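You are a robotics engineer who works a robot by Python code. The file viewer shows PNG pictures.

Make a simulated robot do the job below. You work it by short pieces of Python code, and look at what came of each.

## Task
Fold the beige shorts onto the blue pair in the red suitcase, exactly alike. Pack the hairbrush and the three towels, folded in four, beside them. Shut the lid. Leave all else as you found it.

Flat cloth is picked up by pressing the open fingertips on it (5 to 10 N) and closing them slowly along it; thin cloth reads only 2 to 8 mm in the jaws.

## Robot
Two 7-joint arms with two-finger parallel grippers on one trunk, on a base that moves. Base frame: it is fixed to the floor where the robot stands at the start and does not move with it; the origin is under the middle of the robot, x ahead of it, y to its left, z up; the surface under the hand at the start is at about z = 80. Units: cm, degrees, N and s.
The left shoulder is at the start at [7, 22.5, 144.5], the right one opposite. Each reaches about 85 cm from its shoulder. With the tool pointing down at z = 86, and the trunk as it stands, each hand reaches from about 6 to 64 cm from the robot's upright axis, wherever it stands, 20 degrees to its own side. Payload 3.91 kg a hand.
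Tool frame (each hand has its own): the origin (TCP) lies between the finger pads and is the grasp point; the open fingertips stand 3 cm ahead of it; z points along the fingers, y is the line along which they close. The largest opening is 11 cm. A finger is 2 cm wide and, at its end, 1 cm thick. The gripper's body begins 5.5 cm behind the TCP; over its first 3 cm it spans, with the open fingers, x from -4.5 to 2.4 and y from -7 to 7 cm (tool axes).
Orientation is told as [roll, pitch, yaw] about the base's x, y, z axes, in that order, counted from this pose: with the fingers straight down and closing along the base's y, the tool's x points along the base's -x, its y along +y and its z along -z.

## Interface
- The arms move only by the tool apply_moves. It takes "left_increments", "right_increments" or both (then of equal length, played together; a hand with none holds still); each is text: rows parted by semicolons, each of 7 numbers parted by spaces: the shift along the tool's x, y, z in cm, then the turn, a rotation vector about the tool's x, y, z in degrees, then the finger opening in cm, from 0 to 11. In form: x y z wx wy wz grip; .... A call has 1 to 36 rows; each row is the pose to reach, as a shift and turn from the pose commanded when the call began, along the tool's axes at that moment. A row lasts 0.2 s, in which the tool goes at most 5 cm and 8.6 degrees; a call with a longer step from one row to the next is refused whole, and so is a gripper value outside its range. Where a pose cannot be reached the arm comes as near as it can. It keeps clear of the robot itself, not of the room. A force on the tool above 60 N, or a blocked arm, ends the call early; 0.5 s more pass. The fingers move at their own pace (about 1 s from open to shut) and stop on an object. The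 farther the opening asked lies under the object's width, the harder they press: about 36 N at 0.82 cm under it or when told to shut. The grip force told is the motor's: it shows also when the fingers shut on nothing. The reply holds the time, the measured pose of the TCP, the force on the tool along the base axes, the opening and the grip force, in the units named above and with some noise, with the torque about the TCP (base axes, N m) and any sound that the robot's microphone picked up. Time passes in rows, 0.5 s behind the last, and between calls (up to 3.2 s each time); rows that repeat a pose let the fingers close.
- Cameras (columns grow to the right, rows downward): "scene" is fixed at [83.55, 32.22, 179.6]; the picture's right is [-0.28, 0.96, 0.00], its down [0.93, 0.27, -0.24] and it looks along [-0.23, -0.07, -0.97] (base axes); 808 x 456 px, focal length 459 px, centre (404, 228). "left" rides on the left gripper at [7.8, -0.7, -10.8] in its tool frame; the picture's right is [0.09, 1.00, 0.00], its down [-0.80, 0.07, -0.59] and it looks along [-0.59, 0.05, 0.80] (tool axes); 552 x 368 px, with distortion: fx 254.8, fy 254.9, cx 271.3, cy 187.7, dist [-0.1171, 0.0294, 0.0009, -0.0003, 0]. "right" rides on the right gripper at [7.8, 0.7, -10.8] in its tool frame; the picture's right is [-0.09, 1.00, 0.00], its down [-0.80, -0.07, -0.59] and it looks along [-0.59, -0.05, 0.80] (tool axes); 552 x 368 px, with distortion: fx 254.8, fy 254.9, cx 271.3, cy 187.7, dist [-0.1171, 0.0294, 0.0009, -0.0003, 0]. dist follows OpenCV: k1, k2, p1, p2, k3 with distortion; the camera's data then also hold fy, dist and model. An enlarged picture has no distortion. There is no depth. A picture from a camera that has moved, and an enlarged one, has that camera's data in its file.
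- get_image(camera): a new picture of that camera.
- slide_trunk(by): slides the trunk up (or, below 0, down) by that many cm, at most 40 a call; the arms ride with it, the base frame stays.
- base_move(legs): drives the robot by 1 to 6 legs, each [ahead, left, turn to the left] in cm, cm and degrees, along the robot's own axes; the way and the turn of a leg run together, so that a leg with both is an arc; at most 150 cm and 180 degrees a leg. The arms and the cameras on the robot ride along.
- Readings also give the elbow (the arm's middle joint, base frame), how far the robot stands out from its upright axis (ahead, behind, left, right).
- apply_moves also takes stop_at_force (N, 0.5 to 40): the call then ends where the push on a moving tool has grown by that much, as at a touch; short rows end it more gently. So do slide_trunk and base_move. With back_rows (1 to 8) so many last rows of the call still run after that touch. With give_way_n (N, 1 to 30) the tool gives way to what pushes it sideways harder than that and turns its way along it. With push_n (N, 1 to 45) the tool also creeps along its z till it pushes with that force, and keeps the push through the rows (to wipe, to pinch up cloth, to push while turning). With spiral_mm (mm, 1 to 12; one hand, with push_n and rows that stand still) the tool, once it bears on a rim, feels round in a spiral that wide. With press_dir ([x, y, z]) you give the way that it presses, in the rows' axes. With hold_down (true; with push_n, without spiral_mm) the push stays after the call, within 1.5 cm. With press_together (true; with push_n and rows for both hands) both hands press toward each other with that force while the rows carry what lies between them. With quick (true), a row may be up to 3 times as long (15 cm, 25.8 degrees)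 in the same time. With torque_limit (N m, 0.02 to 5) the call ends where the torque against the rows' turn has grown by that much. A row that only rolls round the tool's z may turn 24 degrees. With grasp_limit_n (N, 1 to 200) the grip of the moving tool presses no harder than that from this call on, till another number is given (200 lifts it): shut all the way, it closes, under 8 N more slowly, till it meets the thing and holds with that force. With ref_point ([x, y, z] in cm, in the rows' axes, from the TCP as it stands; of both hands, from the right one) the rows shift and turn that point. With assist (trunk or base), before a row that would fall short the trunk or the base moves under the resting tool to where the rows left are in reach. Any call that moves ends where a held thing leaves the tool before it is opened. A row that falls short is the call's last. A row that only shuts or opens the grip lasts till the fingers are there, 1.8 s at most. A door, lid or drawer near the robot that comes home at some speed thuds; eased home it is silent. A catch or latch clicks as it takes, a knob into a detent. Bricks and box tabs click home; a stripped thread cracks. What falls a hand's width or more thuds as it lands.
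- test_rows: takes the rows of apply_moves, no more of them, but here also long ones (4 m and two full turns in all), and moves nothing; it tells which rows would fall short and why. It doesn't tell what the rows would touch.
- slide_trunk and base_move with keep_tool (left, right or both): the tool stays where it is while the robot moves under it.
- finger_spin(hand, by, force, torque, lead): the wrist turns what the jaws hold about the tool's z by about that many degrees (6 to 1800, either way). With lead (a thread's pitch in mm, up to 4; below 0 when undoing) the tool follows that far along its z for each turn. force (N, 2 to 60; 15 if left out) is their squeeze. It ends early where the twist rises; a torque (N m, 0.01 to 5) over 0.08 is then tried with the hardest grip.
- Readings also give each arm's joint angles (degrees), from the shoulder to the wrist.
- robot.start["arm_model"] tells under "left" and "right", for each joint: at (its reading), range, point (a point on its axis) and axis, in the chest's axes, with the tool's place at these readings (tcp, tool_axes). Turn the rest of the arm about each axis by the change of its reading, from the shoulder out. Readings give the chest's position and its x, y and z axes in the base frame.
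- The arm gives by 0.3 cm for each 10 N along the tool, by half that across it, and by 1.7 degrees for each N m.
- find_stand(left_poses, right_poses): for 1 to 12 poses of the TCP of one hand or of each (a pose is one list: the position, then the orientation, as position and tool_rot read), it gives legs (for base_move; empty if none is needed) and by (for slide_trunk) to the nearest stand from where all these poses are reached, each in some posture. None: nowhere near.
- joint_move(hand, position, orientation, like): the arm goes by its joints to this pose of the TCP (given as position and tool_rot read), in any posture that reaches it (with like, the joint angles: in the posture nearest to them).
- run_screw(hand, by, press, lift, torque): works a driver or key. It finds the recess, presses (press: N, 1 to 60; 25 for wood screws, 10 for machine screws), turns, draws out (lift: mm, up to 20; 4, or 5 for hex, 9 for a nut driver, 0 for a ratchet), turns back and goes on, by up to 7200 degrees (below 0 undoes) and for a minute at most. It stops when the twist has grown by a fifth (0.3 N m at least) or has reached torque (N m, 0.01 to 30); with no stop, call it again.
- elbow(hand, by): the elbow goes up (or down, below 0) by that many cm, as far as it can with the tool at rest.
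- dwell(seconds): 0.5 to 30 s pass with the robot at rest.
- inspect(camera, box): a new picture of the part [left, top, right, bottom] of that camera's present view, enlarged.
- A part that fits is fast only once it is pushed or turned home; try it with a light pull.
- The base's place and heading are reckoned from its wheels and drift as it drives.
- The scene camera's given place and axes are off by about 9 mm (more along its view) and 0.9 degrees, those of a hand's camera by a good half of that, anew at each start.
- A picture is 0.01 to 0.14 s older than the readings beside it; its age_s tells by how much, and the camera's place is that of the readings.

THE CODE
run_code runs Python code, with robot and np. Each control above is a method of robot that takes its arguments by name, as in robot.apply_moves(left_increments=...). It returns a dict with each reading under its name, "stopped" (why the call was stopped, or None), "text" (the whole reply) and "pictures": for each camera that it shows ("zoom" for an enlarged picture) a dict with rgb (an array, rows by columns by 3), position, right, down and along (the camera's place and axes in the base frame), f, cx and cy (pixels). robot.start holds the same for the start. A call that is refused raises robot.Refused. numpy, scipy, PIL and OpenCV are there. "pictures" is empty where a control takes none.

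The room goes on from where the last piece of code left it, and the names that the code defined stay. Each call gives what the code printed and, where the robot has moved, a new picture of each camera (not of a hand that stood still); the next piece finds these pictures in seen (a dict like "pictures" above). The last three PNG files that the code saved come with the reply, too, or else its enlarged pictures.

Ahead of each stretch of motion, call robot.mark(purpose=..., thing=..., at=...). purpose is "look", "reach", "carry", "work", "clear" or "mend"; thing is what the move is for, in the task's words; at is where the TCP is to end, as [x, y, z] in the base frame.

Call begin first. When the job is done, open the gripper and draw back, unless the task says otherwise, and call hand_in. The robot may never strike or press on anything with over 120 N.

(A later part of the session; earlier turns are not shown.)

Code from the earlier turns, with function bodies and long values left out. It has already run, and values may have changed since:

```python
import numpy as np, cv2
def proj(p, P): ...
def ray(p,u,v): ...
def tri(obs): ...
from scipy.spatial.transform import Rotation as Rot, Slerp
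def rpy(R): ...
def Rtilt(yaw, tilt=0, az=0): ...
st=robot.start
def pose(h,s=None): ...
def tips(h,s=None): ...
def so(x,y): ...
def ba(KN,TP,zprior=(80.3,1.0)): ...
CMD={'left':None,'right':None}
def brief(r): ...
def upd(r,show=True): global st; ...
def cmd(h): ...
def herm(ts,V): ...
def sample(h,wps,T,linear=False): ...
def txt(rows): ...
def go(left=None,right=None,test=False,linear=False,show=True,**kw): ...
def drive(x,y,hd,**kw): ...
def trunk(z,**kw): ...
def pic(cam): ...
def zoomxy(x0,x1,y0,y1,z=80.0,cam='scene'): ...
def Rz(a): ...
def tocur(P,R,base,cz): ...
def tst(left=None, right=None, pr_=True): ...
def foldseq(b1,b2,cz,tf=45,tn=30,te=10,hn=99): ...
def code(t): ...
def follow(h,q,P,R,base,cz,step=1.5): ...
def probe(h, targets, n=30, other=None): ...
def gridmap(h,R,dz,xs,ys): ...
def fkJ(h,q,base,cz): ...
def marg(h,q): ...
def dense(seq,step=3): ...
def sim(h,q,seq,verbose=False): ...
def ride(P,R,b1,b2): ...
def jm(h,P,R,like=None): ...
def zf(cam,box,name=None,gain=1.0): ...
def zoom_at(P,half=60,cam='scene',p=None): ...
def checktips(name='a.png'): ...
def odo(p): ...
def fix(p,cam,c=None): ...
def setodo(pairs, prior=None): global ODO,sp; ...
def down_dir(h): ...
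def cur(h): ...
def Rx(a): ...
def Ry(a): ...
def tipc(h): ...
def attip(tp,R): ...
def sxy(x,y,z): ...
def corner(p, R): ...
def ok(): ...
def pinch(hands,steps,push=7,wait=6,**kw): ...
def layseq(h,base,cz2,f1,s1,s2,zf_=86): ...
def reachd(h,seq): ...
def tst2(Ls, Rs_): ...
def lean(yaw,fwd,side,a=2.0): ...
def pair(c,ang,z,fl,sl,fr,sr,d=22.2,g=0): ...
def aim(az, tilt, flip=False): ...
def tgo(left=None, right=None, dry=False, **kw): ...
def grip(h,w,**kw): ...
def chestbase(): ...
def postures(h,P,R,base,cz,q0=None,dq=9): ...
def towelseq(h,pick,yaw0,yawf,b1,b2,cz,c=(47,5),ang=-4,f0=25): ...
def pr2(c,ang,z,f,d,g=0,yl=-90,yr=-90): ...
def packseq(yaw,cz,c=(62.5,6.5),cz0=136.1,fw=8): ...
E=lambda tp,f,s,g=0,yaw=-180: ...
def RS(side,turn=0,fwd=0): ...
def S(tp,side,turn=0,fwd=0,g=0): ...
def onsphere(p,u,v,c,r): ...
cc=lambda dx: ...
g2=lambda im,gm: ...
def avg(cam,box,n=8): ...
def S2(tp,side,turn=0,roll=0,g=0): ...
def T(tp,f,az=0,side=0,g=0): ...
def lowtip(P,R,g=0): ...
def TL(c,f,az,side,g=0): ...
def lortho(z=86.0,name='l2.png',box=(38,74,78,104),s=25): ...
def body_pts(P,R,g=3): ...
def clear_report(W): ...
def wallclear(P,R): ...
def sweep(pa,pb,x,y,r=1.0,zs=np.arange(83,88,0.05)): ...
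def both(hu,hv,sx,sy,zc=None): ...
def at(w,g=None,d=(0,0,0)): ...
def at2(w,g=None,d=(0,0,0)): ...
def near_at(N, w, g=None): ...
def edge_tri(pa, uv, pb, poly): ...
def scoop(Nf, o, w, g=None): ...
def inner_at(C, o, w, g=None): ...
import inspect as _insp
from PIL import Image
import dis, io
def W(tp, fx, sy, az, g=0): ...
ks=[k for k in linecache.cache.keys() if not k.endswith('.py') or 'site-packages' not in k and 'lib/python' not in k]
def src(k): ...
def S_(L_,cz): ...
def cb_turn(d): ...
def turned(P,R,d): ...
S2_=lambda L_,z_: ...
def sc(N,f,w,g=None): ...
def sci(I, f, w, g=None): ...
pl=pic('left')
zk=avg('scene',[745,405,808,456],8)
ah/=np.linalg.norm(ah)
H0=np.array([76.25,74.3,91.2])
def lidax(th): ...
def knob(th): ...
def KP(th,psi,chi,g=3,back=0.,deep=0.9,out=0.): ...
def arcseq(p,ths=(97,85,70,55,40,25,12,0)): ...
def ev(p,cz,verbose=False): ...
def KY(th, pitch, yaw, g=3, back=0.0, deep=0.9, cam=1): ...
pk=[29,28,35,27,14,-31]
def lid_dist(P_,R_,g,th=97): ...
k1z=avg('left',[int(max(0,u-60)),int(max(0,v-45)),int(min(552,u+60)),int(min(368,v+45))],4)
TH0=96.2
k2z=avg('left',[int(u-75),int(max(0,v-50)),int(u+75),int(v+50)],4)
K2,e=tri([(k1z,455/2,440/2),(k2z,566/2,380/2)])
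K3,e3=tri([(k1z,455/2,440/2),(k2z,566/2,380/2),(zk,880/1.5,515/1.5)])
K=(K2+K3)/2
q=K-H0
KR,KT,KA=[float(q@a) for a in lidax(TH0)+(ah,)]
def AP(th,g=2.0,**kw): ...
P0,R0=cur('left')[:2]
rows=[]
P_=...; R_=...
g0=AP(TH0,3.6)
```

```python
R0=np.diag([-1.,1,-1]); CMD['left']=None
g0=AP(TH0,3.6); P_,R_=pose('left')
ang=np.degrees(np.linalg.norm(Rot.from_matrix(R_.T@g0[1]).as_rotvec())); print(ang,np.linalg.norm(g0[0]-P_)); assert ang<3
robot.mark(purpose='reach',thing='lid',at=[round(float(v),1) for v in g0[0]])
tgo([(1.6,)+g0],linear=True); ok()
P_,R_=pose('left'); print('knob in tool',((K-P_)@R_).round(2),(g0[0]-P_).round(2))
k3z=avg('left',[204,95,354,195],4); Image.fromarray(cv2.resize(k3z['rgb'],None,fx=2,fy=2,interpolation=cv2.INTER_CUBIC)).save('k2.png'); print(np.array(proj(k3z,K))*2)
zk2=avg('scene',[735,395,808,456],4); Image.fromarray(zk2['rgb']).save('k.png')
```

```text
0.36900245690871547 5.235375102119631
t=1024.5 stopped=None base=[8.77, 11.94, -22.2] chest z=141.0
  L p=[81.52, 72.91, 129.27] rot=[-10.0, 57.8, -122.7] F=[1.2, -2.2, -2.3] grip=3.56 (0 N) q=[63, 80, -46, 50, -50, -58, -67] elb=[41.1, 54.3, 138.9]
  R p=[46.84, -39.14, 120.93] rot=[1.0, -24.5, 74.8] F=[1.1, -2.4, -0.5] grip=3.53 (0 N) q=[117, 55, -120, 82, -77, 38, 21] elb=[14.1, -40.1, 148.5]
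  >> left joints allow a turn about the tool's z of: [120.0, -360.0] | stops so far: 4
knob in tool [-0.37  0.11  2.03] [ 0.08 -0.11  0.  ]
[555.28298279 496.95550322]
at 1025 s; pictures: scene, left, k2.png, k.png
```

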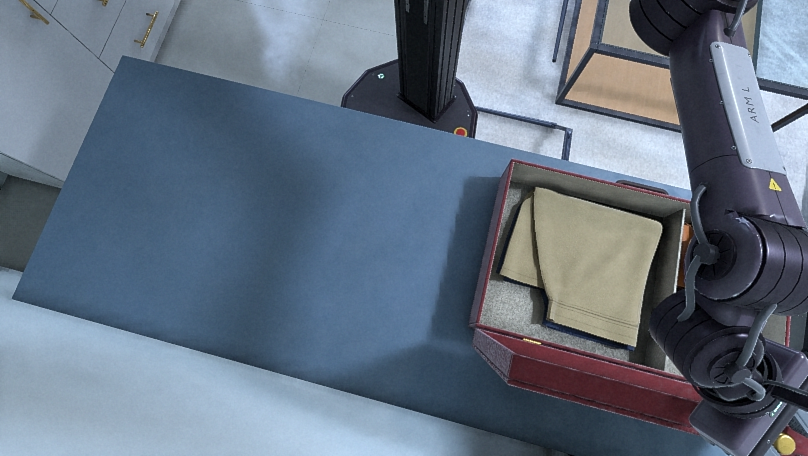

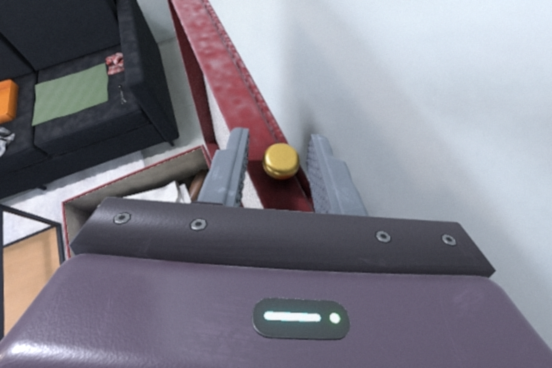

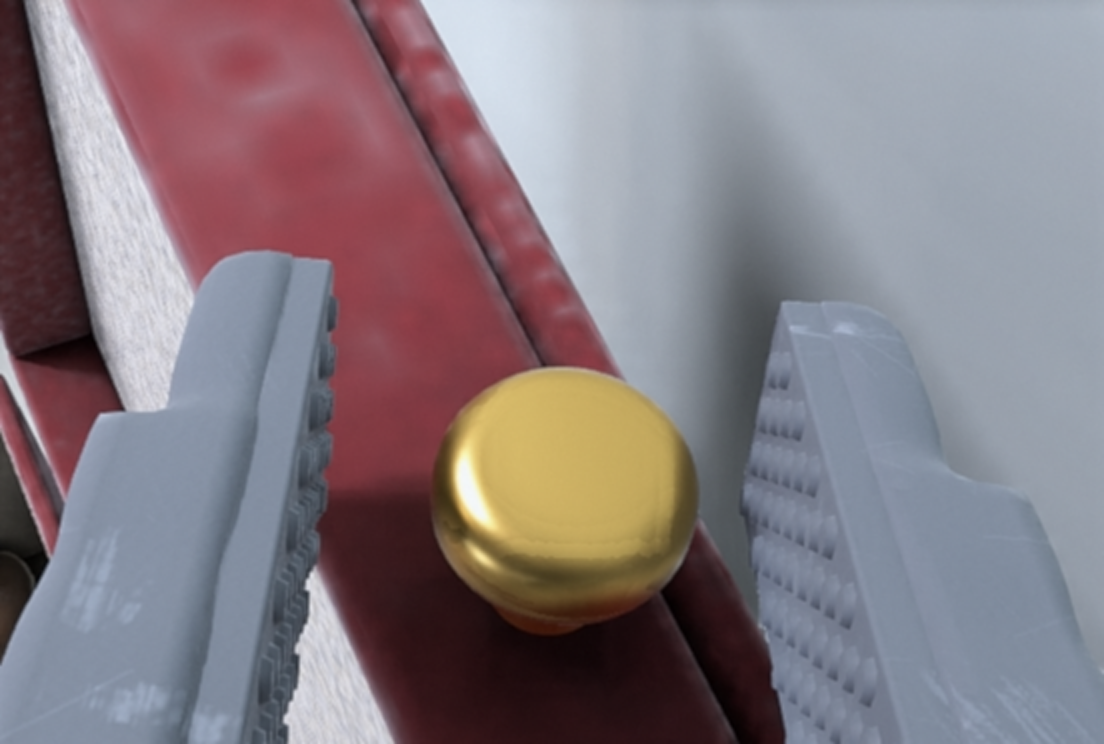

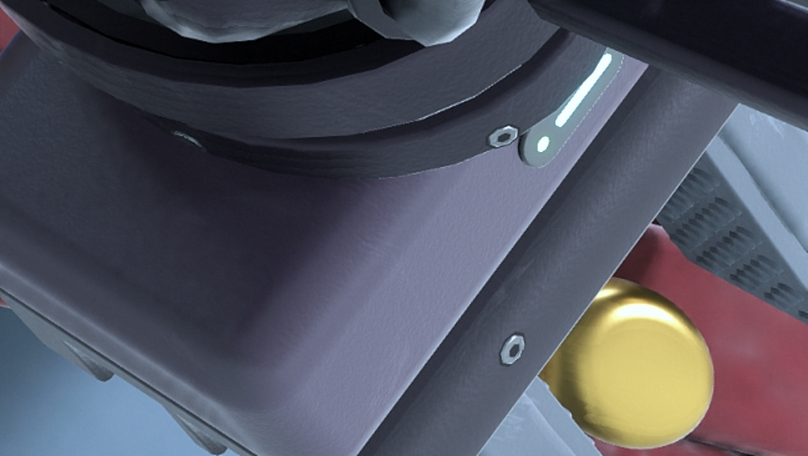

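```python
grip('left',0,grasp_limit_n=9)
print(st['left_grip_width'],st['left_grip_force'],st['left_ft_force'])
def arc_rows(a,b,T_,n=None,ease=(True,True)):
    n=n or int(round(T_/0.2)); out=[]
    for i in range(1,n+1):
        s=i/n
        if ease==(True,True): s=s-np.sin(2*np.pi*s)/(2*np.pi)*0.75
        elif ease==(False,True): s=1-(1-s)**1.7
        out.append((0.2*i,)+AP(a+(b-a)*s,0))
    return out
robot.mark(purpose='work',thing='lid',at=[round(float(v),1) for v in AP(0)[0]])
tgo(arc_rows(TH0,76,2.2),linear=True); ok()
k3z=avg('left',[204,95,354,195],3); Image.fromarray(cv2.resize(k3z['rgb'],None,fx=1.5,fy=1.5,interpolation=cv2.INTER_CUBIC)).save('k2.png'); print(np.array(proj(k3z,knob(76)))*1.5)
print(CMD['left'][0]-pose('left')[0])
```

```text
t=1026.1 stopped=None base=[8.76, 11.97, -22.3] chest z=141.0
  L p=[81.58, 72.8, 129.22] rot=[-10.2, 58.0, -123.0] F=[2.5, -3.4, -2.7] grip=2.16 (11 N) q=[63, 80, -46, 51, -50, -58, -67] elb=[41.1, 54.3, 138.9]
  R p=[46.79, -39.14, 120.89] rot=[1.0, -24.5, 74.7] F=[1.6, -3.0, -0.7] grip=3.53 (0 N) q=[117, 55, -120, 82, -77, 38, 21] elb=[14.0, -40.1, 148.5]
  >> left joints allow a turn about the tool's z of: [120.0, -360.0] | stops so far: 4
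2.16 11.2 [2.5, -3.4, -2.7]
t=1028.7 stopped=None base=[8.76, 11.97, -22.3] chest z=141.0
  L p=[68.29, 72.07, 128.69] rot=[30.0, 63.3, -82.2] F=[2.9, -4.8, -5.0] grip=2.16 (12 N) q=[52, 112, -65, 93, -53, -50, -12] elb=[28.2, 58.8, 147.3]
  R p=[46.77, -39.0, 120.83] rot=[1.4, -24.6, 74.7] F=[0.8, -2.5, -1.5] grip=3.53 (0 N) q=[117, 54, -120, 82, -77, 39, 21] elb=[14.2, -40.1, 148.5]
  >> left joints allow a turn about the tool's z of: [210.0, -320.0] | stops so far: 4
[411.95571613 353.867567  ]
[-0.00192929  0.07505941  0.08469901]
at 1029 s; pictures: scene, left, k2.png
```

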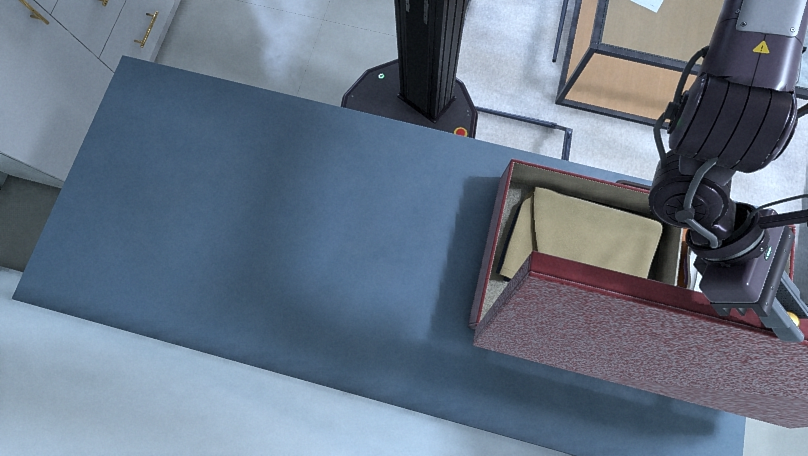

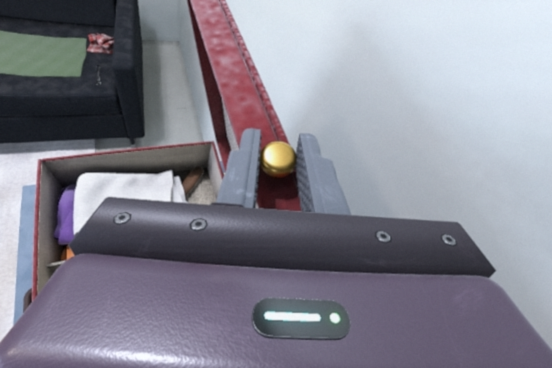

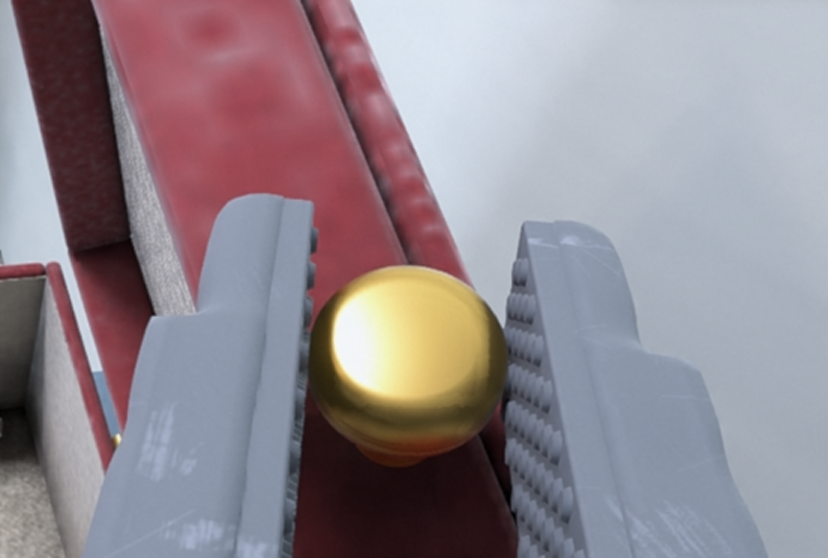

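```python
tgo(arc_rows(76,25,4.6),linear=True); ok()
k3z=avg('left',[204,95,354,195],3); Image.fromarray(cv2.resize(k3z['rgb'],None,fx=1.5,fy=1.5,interpolation=cv2.INTER_CUBIC)).save('k2.png'); print(np.array(proj(k3z,knob(25)))*1.5)
print(CMD['left'][0]-pose('left')[0],st['left_torque'])
```

```text
t=1033.6 stopped=None base=[8.76, 11.97, -22.3] chest z=141.0
  L p=[42.58, 71.01, 109.27] rot=[69.4, 17.0, -30.0] F=[5.0, 0.1, -6.5] grip=2.16 (10 N) q=[12, 113, -105, 115, 24, -70, 49] elb=[32.2, 57.1, 150.3]
  R p=[46.81, -38.91, 120.91] rot=[1.4, -24.6, 74.7] F=[-0.2, -1.1, -0.7] grip=3.53 (0 N) q=[117, 54, -120, 82, -77, 39, 20] elb=[14.3, -40.1, 148.5]
  >> left joints allow a turn about the tool's z of: [320.0, -180.0] | stops so far: 4
[424.86562397 359.01155266]
[-0.20278092 -0.05123029  0.12084315] [0.26, 0.13, 0.62]
at 1034 s; pictures: scene, left, k2.png
```

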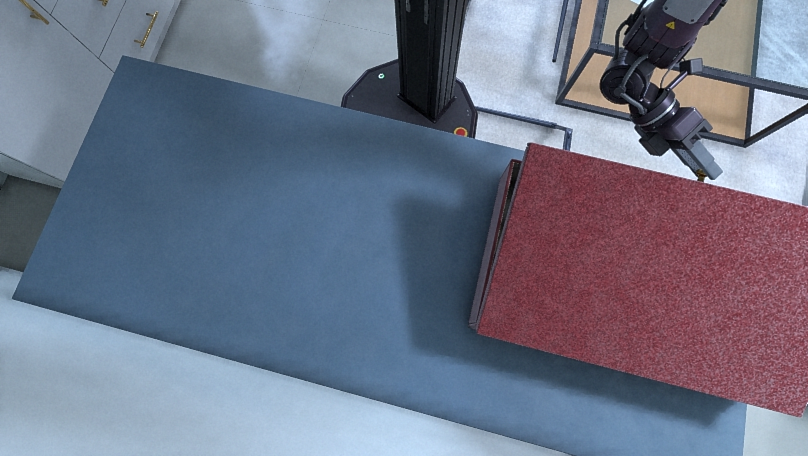

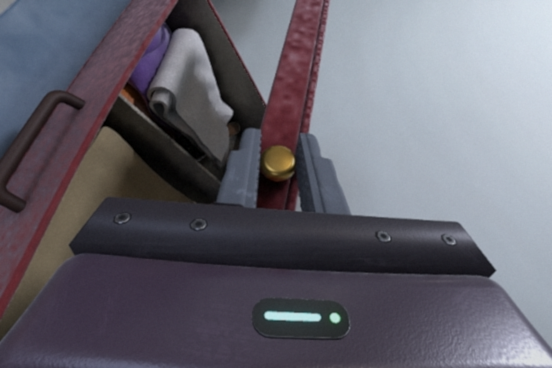

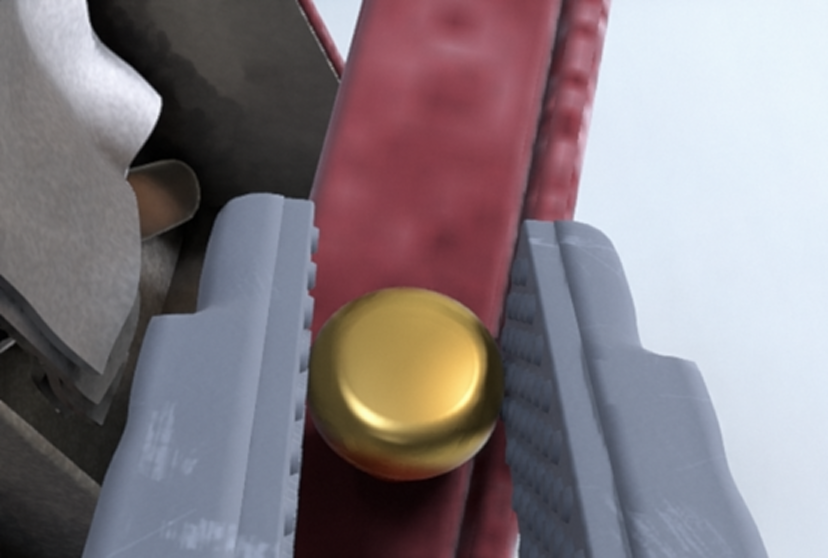

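```python
zi=avg('left',[110,10,260,190],8); im=g2(zi['rgb'],0.6); Image.fromarray(cv2.resize(im,None,fx=2.2,fy=2.2,interpolation=cv2.INTER_CUBIC)).save('a.png')
print([wallclear(*AP(t_)[:2]) for t_ in (10,0)][0][3])
for t_ in (3,0,-1):
    P_,R_,_=AP(t_); pts=np.array([P_+R_@[x,s_*y,z] for x in(-1,1) for s_ in(-1,1) for y in(1.1,2.1) for z in (3,0)]); b=body_pts(P_,R_)
    print(t_,knob(t_).round(2),'fingers max x',pts[:,0].max().round(2),'min z',pts[:,2].min().round(1),'body max x',b[:,0].max().round(1),b[b[:,0].argmax()].round(1),'min z',b[:,2].min().round(1))
```

```text
96.0
3 [39.35 72.43 95.02] fingers max x 40.42 min z 92.5 body max x 39.2 [ 39.2  68.1 105.3] min z 91.5
0 [39.2  72.42 93.08] fingers max x 40.28 min z 90.5 body max x 38.7 [38.7 61.4 91.5] min z 89.5
-1 [39.17 72.42 92.44] fingers max x 40.29 min z 89.9 body max x 38.7 [38.7 61.4 90.9] min z 88.7
at 1034 s; pictures: a.png
```

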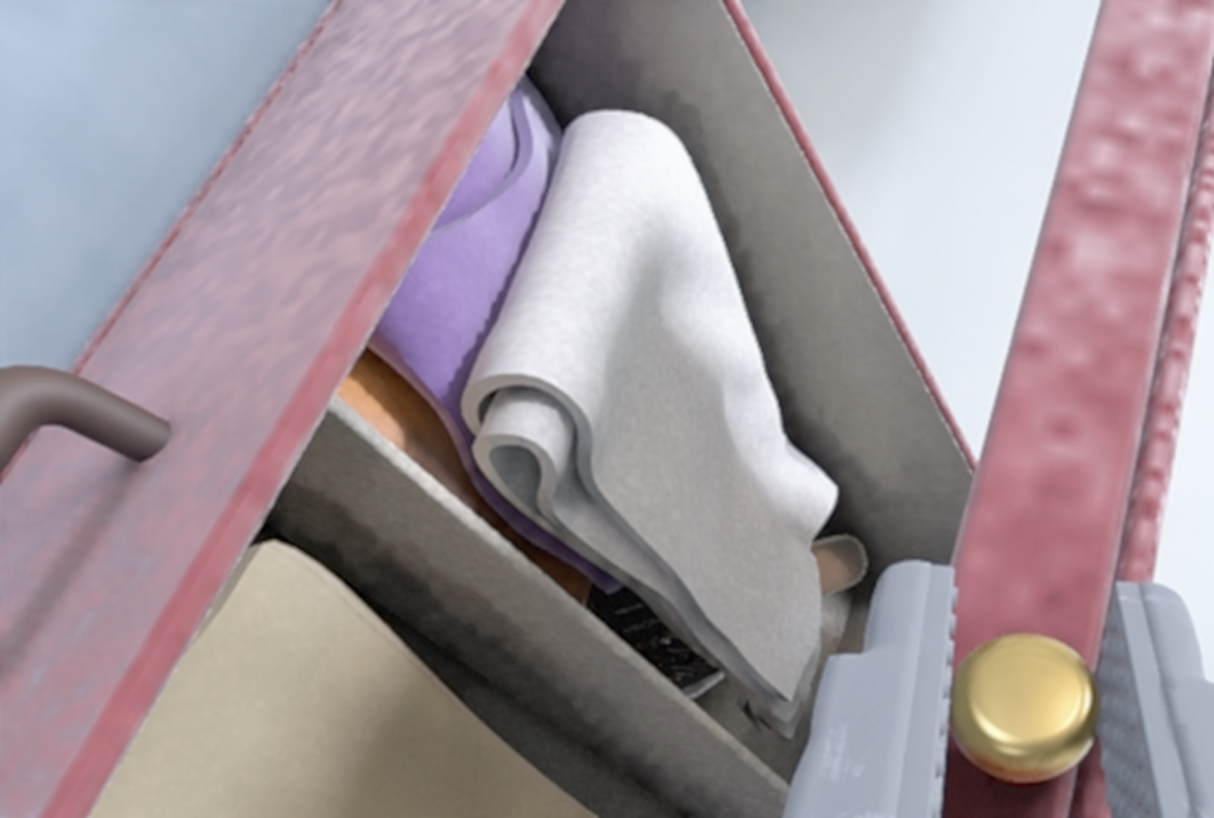

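```python
tgo(arc_rows(25,3,2.8),linear=True); ok()
print(CMD['left'][0]-pose('left')[0])
k3z=avg('left',[150,20,400,200],3); Image.fromarray(cv2.resize(k3z['rgb'],None,fx=1.5,fy=1.5,interpolation=cv2.INTER_CUBIC)).save('k2.png')
r=tgo([(2.4,)+AP(-1.3,0)],linear=True,stop_at_force=9)
print(r['text'] if r else '')
print(knob(0),pose('left')[0]-AP(0)[0])
k3z=avg('left',[150,20,400,200],3); Image.fromarray(cv2.resize(k3z['rgb'],None,fx=1.5,fy=1.5,interpolation=cv2.INTER_CUBIC)).save('k3.png')
```

```text
t=1036.8 stopped=None base=[8.76, 11.97, -22.3] chest z=141.0
  L p=[38.24, 71.0, 95.64] rot=[64.8, -13.3, -28.4] F=[8.7, -1.2, -4.7] grip=2.16 (10 N) q=[-5, 83, -107, 89, 53, -67, 71] elb=[34.0, 57.6, 135.4]
  R p=[46.81, -38.95, 120.89] rot=[1.4, -24.6, 74.7] F=[1.1, -0.4, -0.3] grip=3.53 (0 N) q=[117, 54, -120, 82, -77, 39, 20] elb=[14.3, -40.1, 148.5]
  >> left joints allow a turn about the tool's z of: [240.0, -110.0] | stops so far: 4
[-0.26723766 -0.00994907  0.20050655]
t=1039.2 stopped=stopped in row 10 (left hand): the force on the tool changed by as much as was asked; the commanded pose now lies on the row's line, as far along as the tool got base=[8.75, 11.97, -22.2] chest z=141.0
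  L p=[38.06, 71.03, 94.13] rot=[65.2, -17.0, -29.1] F=[2.9, -3.4, -3.2] grip=2.16 (10 N) q=[-6, 79, -107, 83, 56, -66, 73] elb=[33.5, 57.3, 133.3]
  R p=[46.77, -38.96, 120.9] rot=[1.3, -24.6, 74.7] F=[2.4, -0.6, -2.6] grip=3.53 (0 N) q=[117, 54, -120, 82, -77, 39, 21] elb=[14.4, -40.0, 148.6]
  >> left joints allow a turn about the tool's z of: [250.0, -110.0] | stops so far: 4 | stopped in row 10 (left hand): the force on the tool changed by as much as was asked; the commanded pose now lies on the row's line, as far along as the tool got
time: 1039.2
left_position: [38.06, 71.03, 94.13]
left_tool_rot: [65.2, -17.0, -29.1]
left_ft_force: [2.9, -3.4, -3.2]
left_torque: [0.1, 0.12, 0.45]
left_grip_width: 2.16
left_grip_force: 9.6
left_joint angles: [-6.4, 78.9, -106.6, 83.4, 55.9, -66.5, 73.1]
left_elbow: [33.5, 57.3, 133.3]
right_position: [46.77, -38.96, 120.9]
right_tool_rot: [1.3, -24.6, 74.7]
right_ft_force: [2.4, -0.6, -2.6]
right_torque: [0.19, 0.32, 0.1]
right_grip_width: 3.53
right_grip_force: 0.0
right_joint angles: [116.9, 54.1, -120.0, 81.5, -76.8, 38.8, 20.6]
right_elbow: [14.4, -40.0, 148.6]
left joints allow a turn about the tool's z of: [250.0, -110.0]
trunk travel left (down, up): [-90.4, 3.6]
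robot x, y, heading: [8.75, 11.97, -22.2]
stands out: [61.0, 26.0, 70.0, 56.0]
chest position: [10.12, 8.52, 141.02]
chest axes: [[0.9269, -0.3751, -0.0158], [0.3753, 0.9268, 0.0169], [0.0083, -0.0216, 0.9997]]
stops so far: 4
stopped in row 10 (left hand): the force on the tool changed by as much as was asked; the commanded pose now lies on the row's line, as far along as the tool got
[39.19907001 72.42270319 93.08355963] [0.29064216 0.00558058 0.24484084]
at 1039 s; pictures: scene, left, k2.png, k3.png
```

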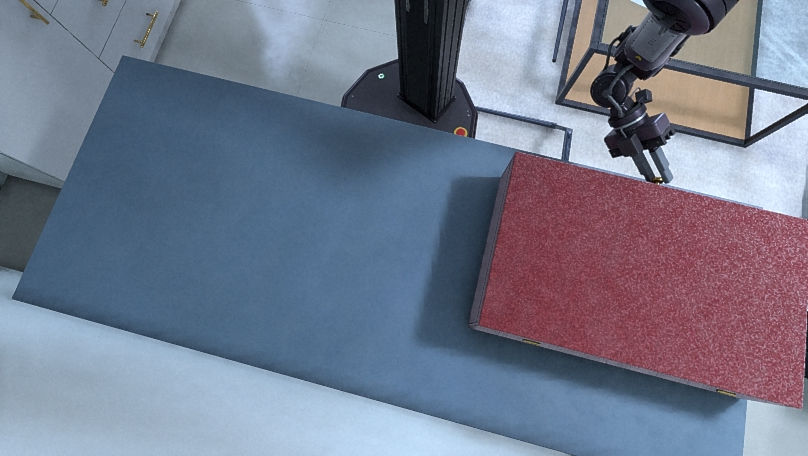

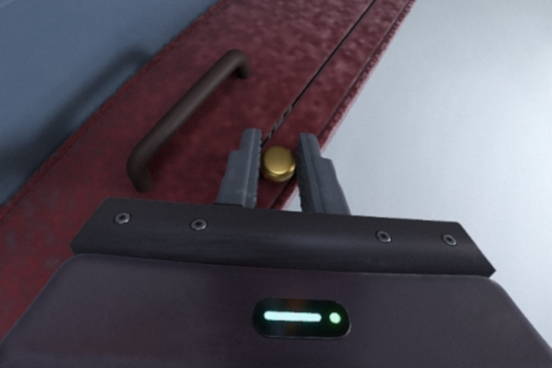

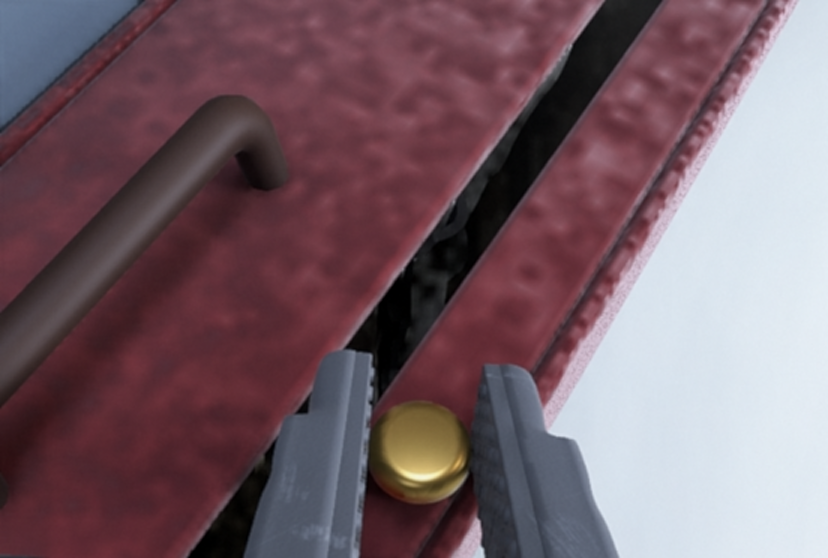

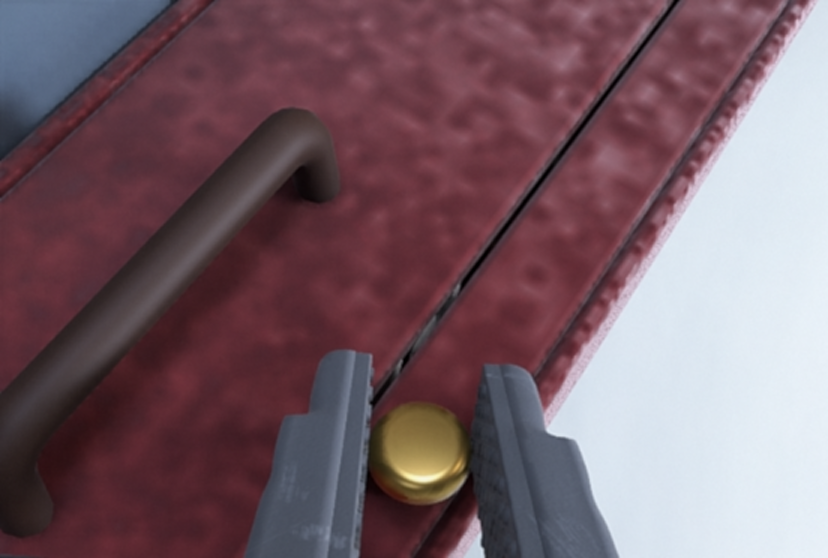

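```python
CMD['left']=None; P_,R_=pose('left')
r=tgo([(0.8,P_+[0,0,-0.55],R_,0),(1.2,P_+[0,0,-0.55],R_,0)],linear=True)
print([l for l in r['text'].splitlines() if 'sound' in l.lower() or 'click' in l.lower() or 'thud' in l.lower()],pose('left')[0]-P_)
k3z=avg('left',[150,20,400,200],3); Image.fromarray(cv2.resize(k3z['rgb'],None,fx=1.5,fy=1.5,interpolation=cv2.INTER_CUBIC)).save('k3.png')
```

```text
t=1040.5 stopped=None base=[8.76, 11.98, -22.3] chest z=141.0
  L p=[38.06, 71.04, 94.1] rot=[65.9, -16.9, -29.5] F=[1.5, -5.4, 10.8] grip=2.16 (10 N) q=[-7, 78, -106, 82, 56, -67, 73] elb=[33.4, 57.2, 133.0]
  R p=[46.73, -39.04, 120.89] rot=[1.3, -24.6, 74.7] F=[2.8, -0.5, -2.6] grip=3.53 (0 N) q=[117, 54, -120, 82, -77, 39, 21] elb=[14.4, -40.0, 148.6]
  >> left joints allow a turn about the tool's z of: [250.0, -110.0] | stops so far: 4
[] [ 0.    0.01 -0.03]
at 1041 s; pictures: scene, k3.png
```

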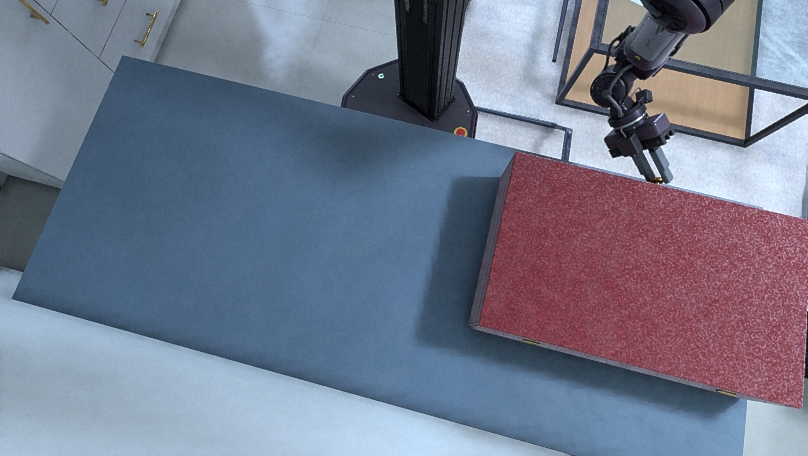

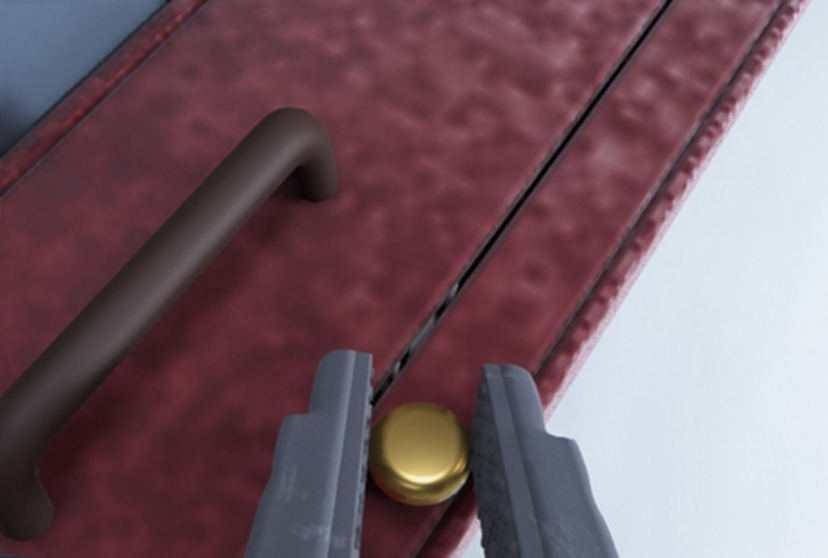

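```python
d_=R_[:,2]
endP=P_-9*d_+np.array([-2.5,0,2.5])
robot.mark(purpose='clear',thing='lid',at=[round(float(v),1) for v in endP])
Wc=[(0.4,P_+[0,0,-0.1],R_,2.3),(1.0,P_+[0,0,-0.1],R_,4.5),(1.6,P_-2.0*d_+[-0.8,0,0],R_,5.5),(2.8,endP,R_,6.0)]
tgo(Wc,grasp_limit_n=200); ok()
pl=pic('left'); Image.fromarray(cv2.resize(pl['rgb'],None,fx=2,fy=2,interpolation=cv2.INTER_CUBIC)).save('l.png')
ps2=pic('scene'); Image.fromarray(cv2.resize(ps2['rgb'],None,fx=2,fy=2,interpolation=cv2.INTER_CUBIC)).save('s.png')
Image.fromarray(cv2.resize(robot.start['pictures']['scene']['rgb'],None,fx=2,fy=2,interpolation=cv2.INTER_CUBIC)).save('s0.png')
```

```text
Traceback (most recent call last):
  File "code369", line 5, in <module>
    tgo(Wc,grasp_limit_n=200); ok()
    ~~~^^^^^^^^^^^^^^^^^^^^^^
  File "code86", line 18, in tgo
    if 'every row' not in t: raise RuntimeError(t)
                             ^^^^^^^^^^^^^^^^^^^^^
RuntimeError: left hand would fall short: row 11, 12, 13, 14 (row 11: joint 1, 5 at its end (1 is at the shoulder); short by 1.6 cm and 0.0 degrees; another posture of the arm reaches the last pose; with assist the robot looks for a place from which the rows are in reach)
at 1041 s; pictures: scene
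```

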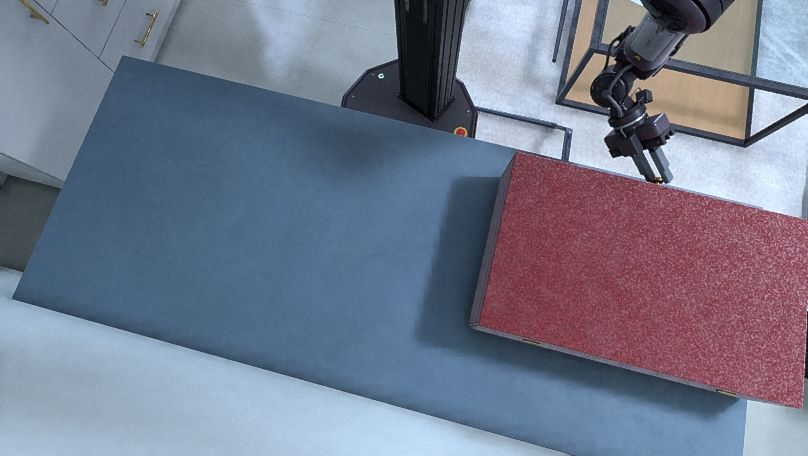

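```python
cb=chestbase(); q0=np.array(st['left_joint angles']); best=None
for dp in ([-9,-1,4],[-8,-2,5],[-9,0,2]):
  for rv in ([-12,0,12],[-8,8,15],[0,0,18],[-15,10,10]):
    Re=Rot.from_rotvec(np.radians(rv)).as_matrix()@R_
    Wc=[(0.4,P_+[0,0,-0.1],R_,2.3),(1.0,P_+[0,0,-0.1],R_,4.5),(1.7,P_-1.6*d_+[-1.5,0,0],R_,5.5),(3.0,P_+dp,Re,6.0)]
    w,Q=sim('left',q0,[cur('left')[:2]+(cb,141.)]+[x[1:3]+(cb,141.) for x in Wc[2:]],False)
    if best is None or w[0]>best[0]: best=(w[0],dp,rv,Wc)
print(best[:3]); Wc=best[3]
Pe,Re=Wc[-1][1:3]; print((Pe+3*Re[:,2]).round(1),body_pts(Pe,Re)[:,0].max().round(1))
robot.mark(purpose='clear',thing='lid',at=[round(float(v),1) for v in Pe])
tgo(Wc,grasp_limit_n=200); ok()
pl=pic('left'); Image.fromarray(cv2.resize(pl['rgb'],None,fx=2,fy=2,interpolation=cv2.INTER_CUBIC)).save('l.png')
ps2=pic('scene'); Image.fromarray(cv2.resize(ps2['rgb'],None,fx=2,fy=2,interpolation=cv2.INTER_CUBIC)).save('s.png')
Image.fromarray(cv2.resize(robot.start['pictures']['scene']['rgb'],None,fx=2,fy=2,interpolation=cv2.INTER_CUBIC)).save('s0.png')
```

```text
(19.9, [-9, -1, 4], [-12, 0, 12])
[30.2 72.2 96.5] 32.0
t=1045.3 stopped=None base=[8.76, 11.97, -22.3] chest z=141.0
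  L p=[29.11, 70.01, 98.37] rot=[53.1, -20.8, -13.2] F=[1.5, -1.3, -3.7] grip=6.08 (0 N) q=[-12, 89, -111, 100, 56, -62, 89] elb=[34.0, 58.0, 138.5]
  R p=[46.77, -38.96, 120.93] rot=[1.4, -24.6, 74.7] F=[2.3, -0.6, -1.4] grip=3.53 (0 N) q=[117, 54, -120, 81, -77, 39, 21] elb=[14.4, -40.0, 148.6]
  >> left joints allow a turn about the tool's z of: [250.0, -90.0] | stops so far: 4
at 1045 s; pictures: scene, left, l.png, s.png, s0.png
```

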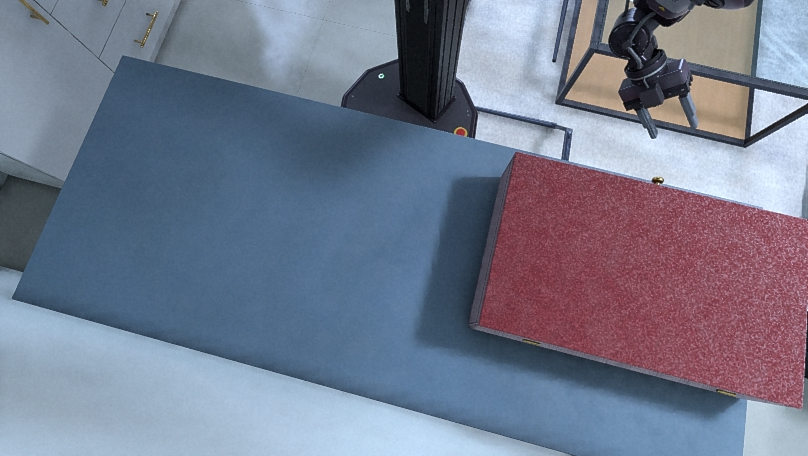

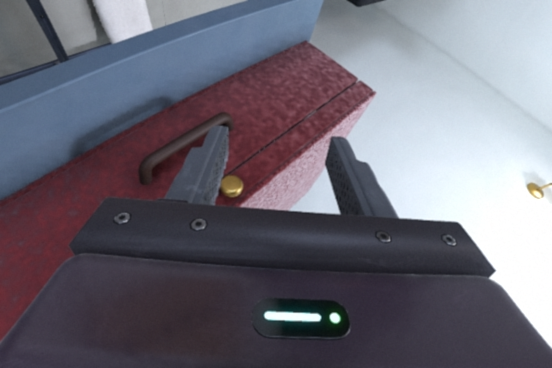

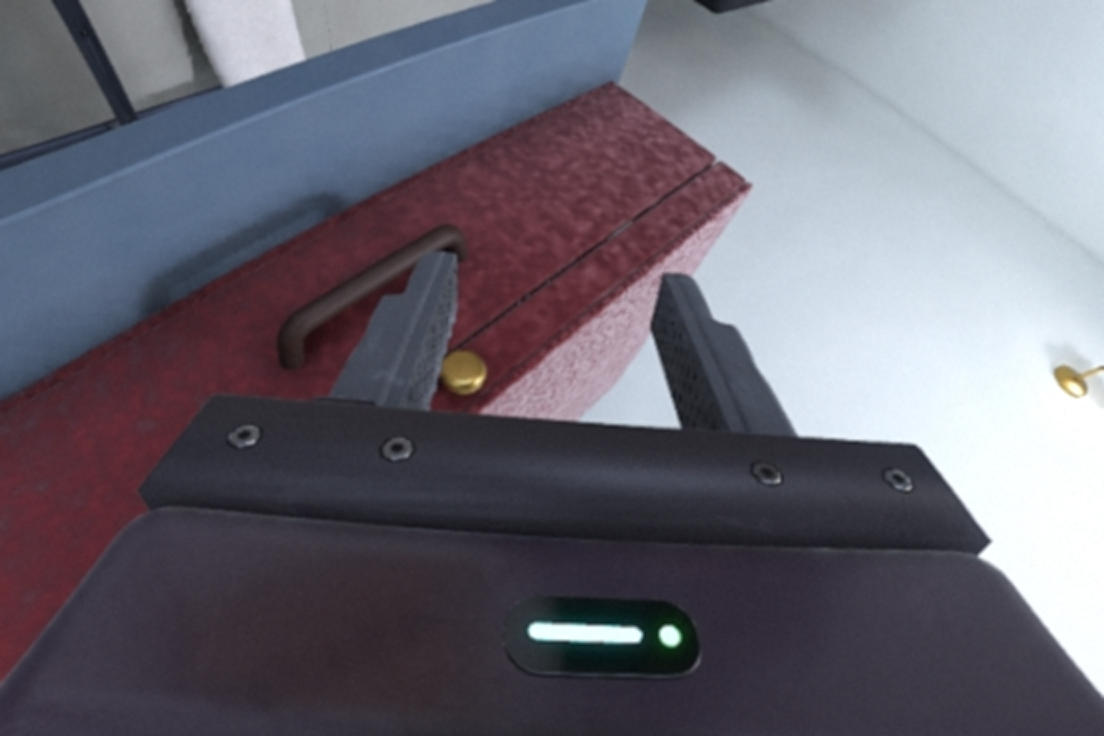

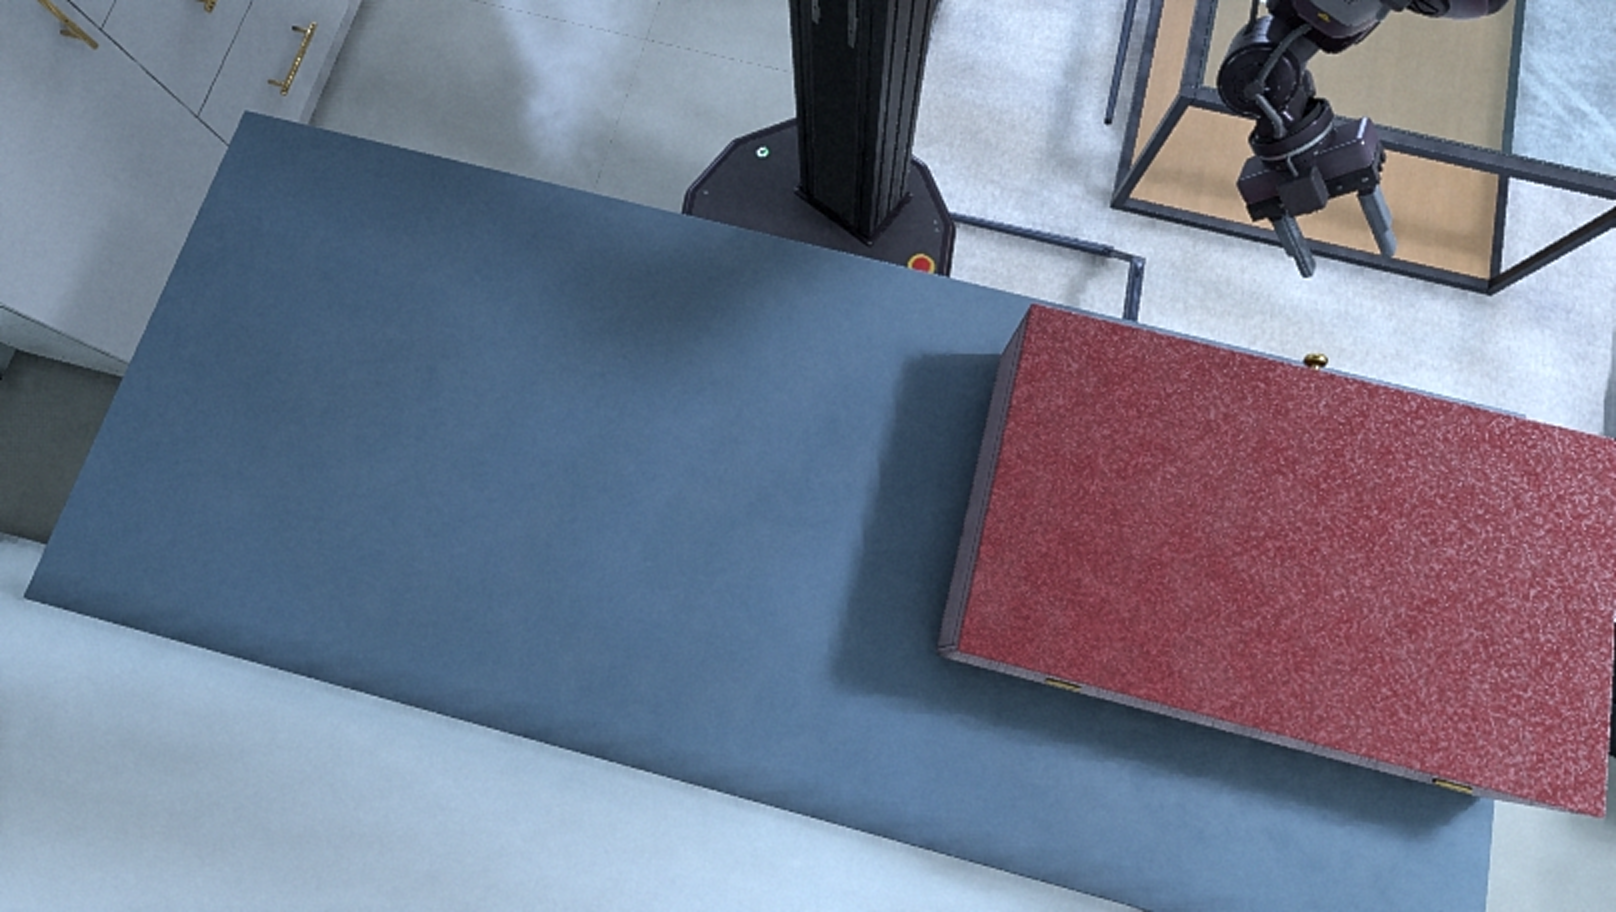

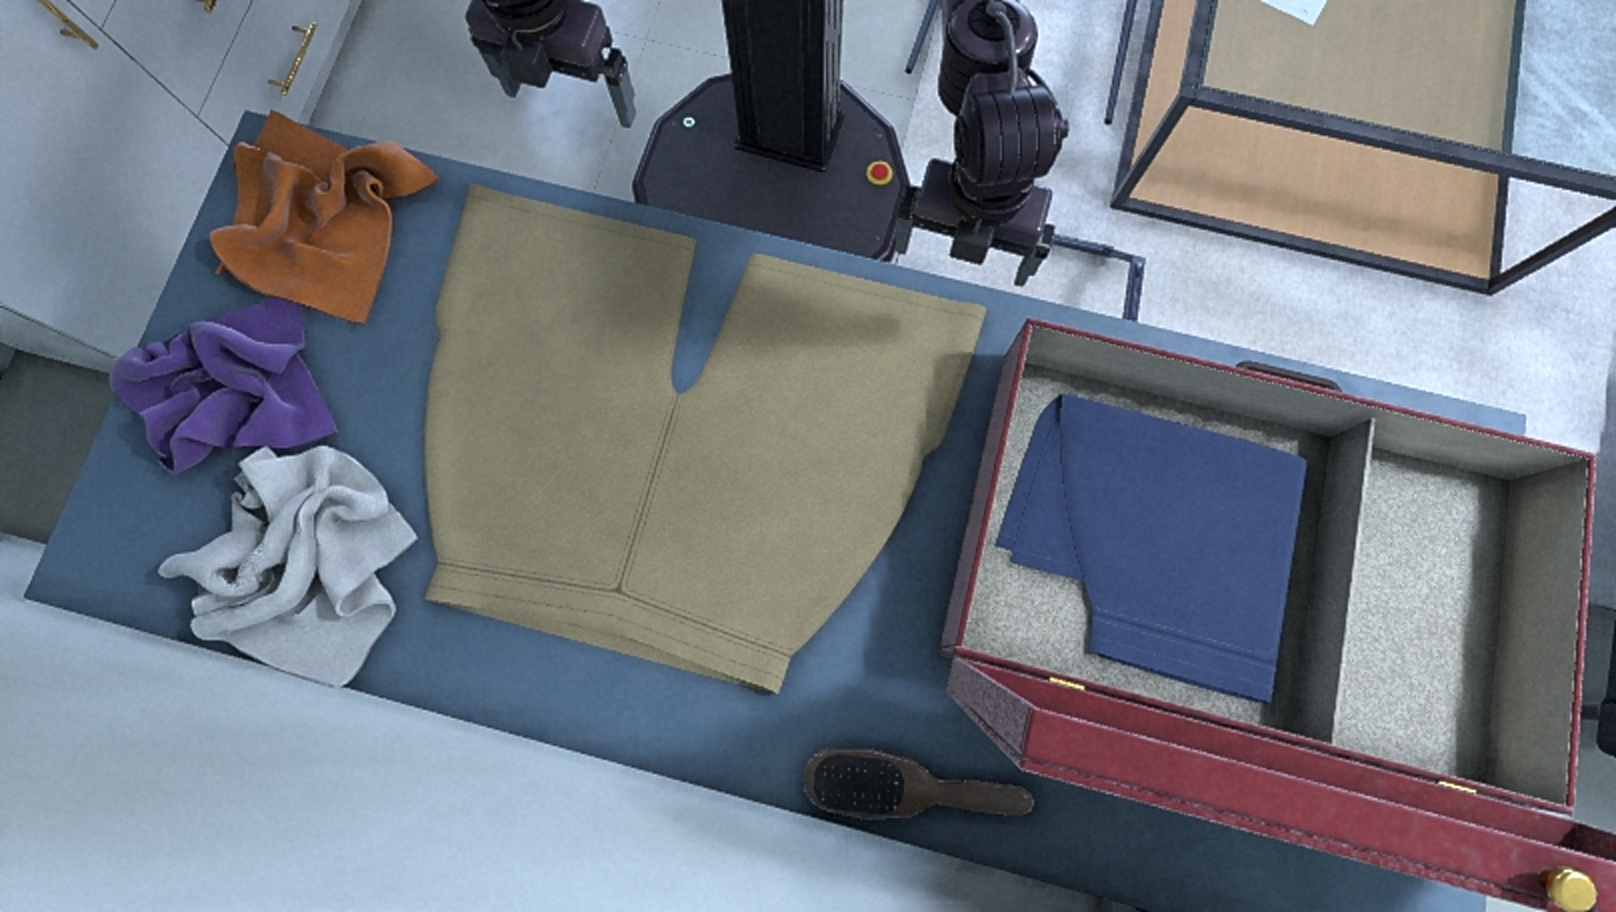

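Request:
hand_in()

```text
Handed in.
```

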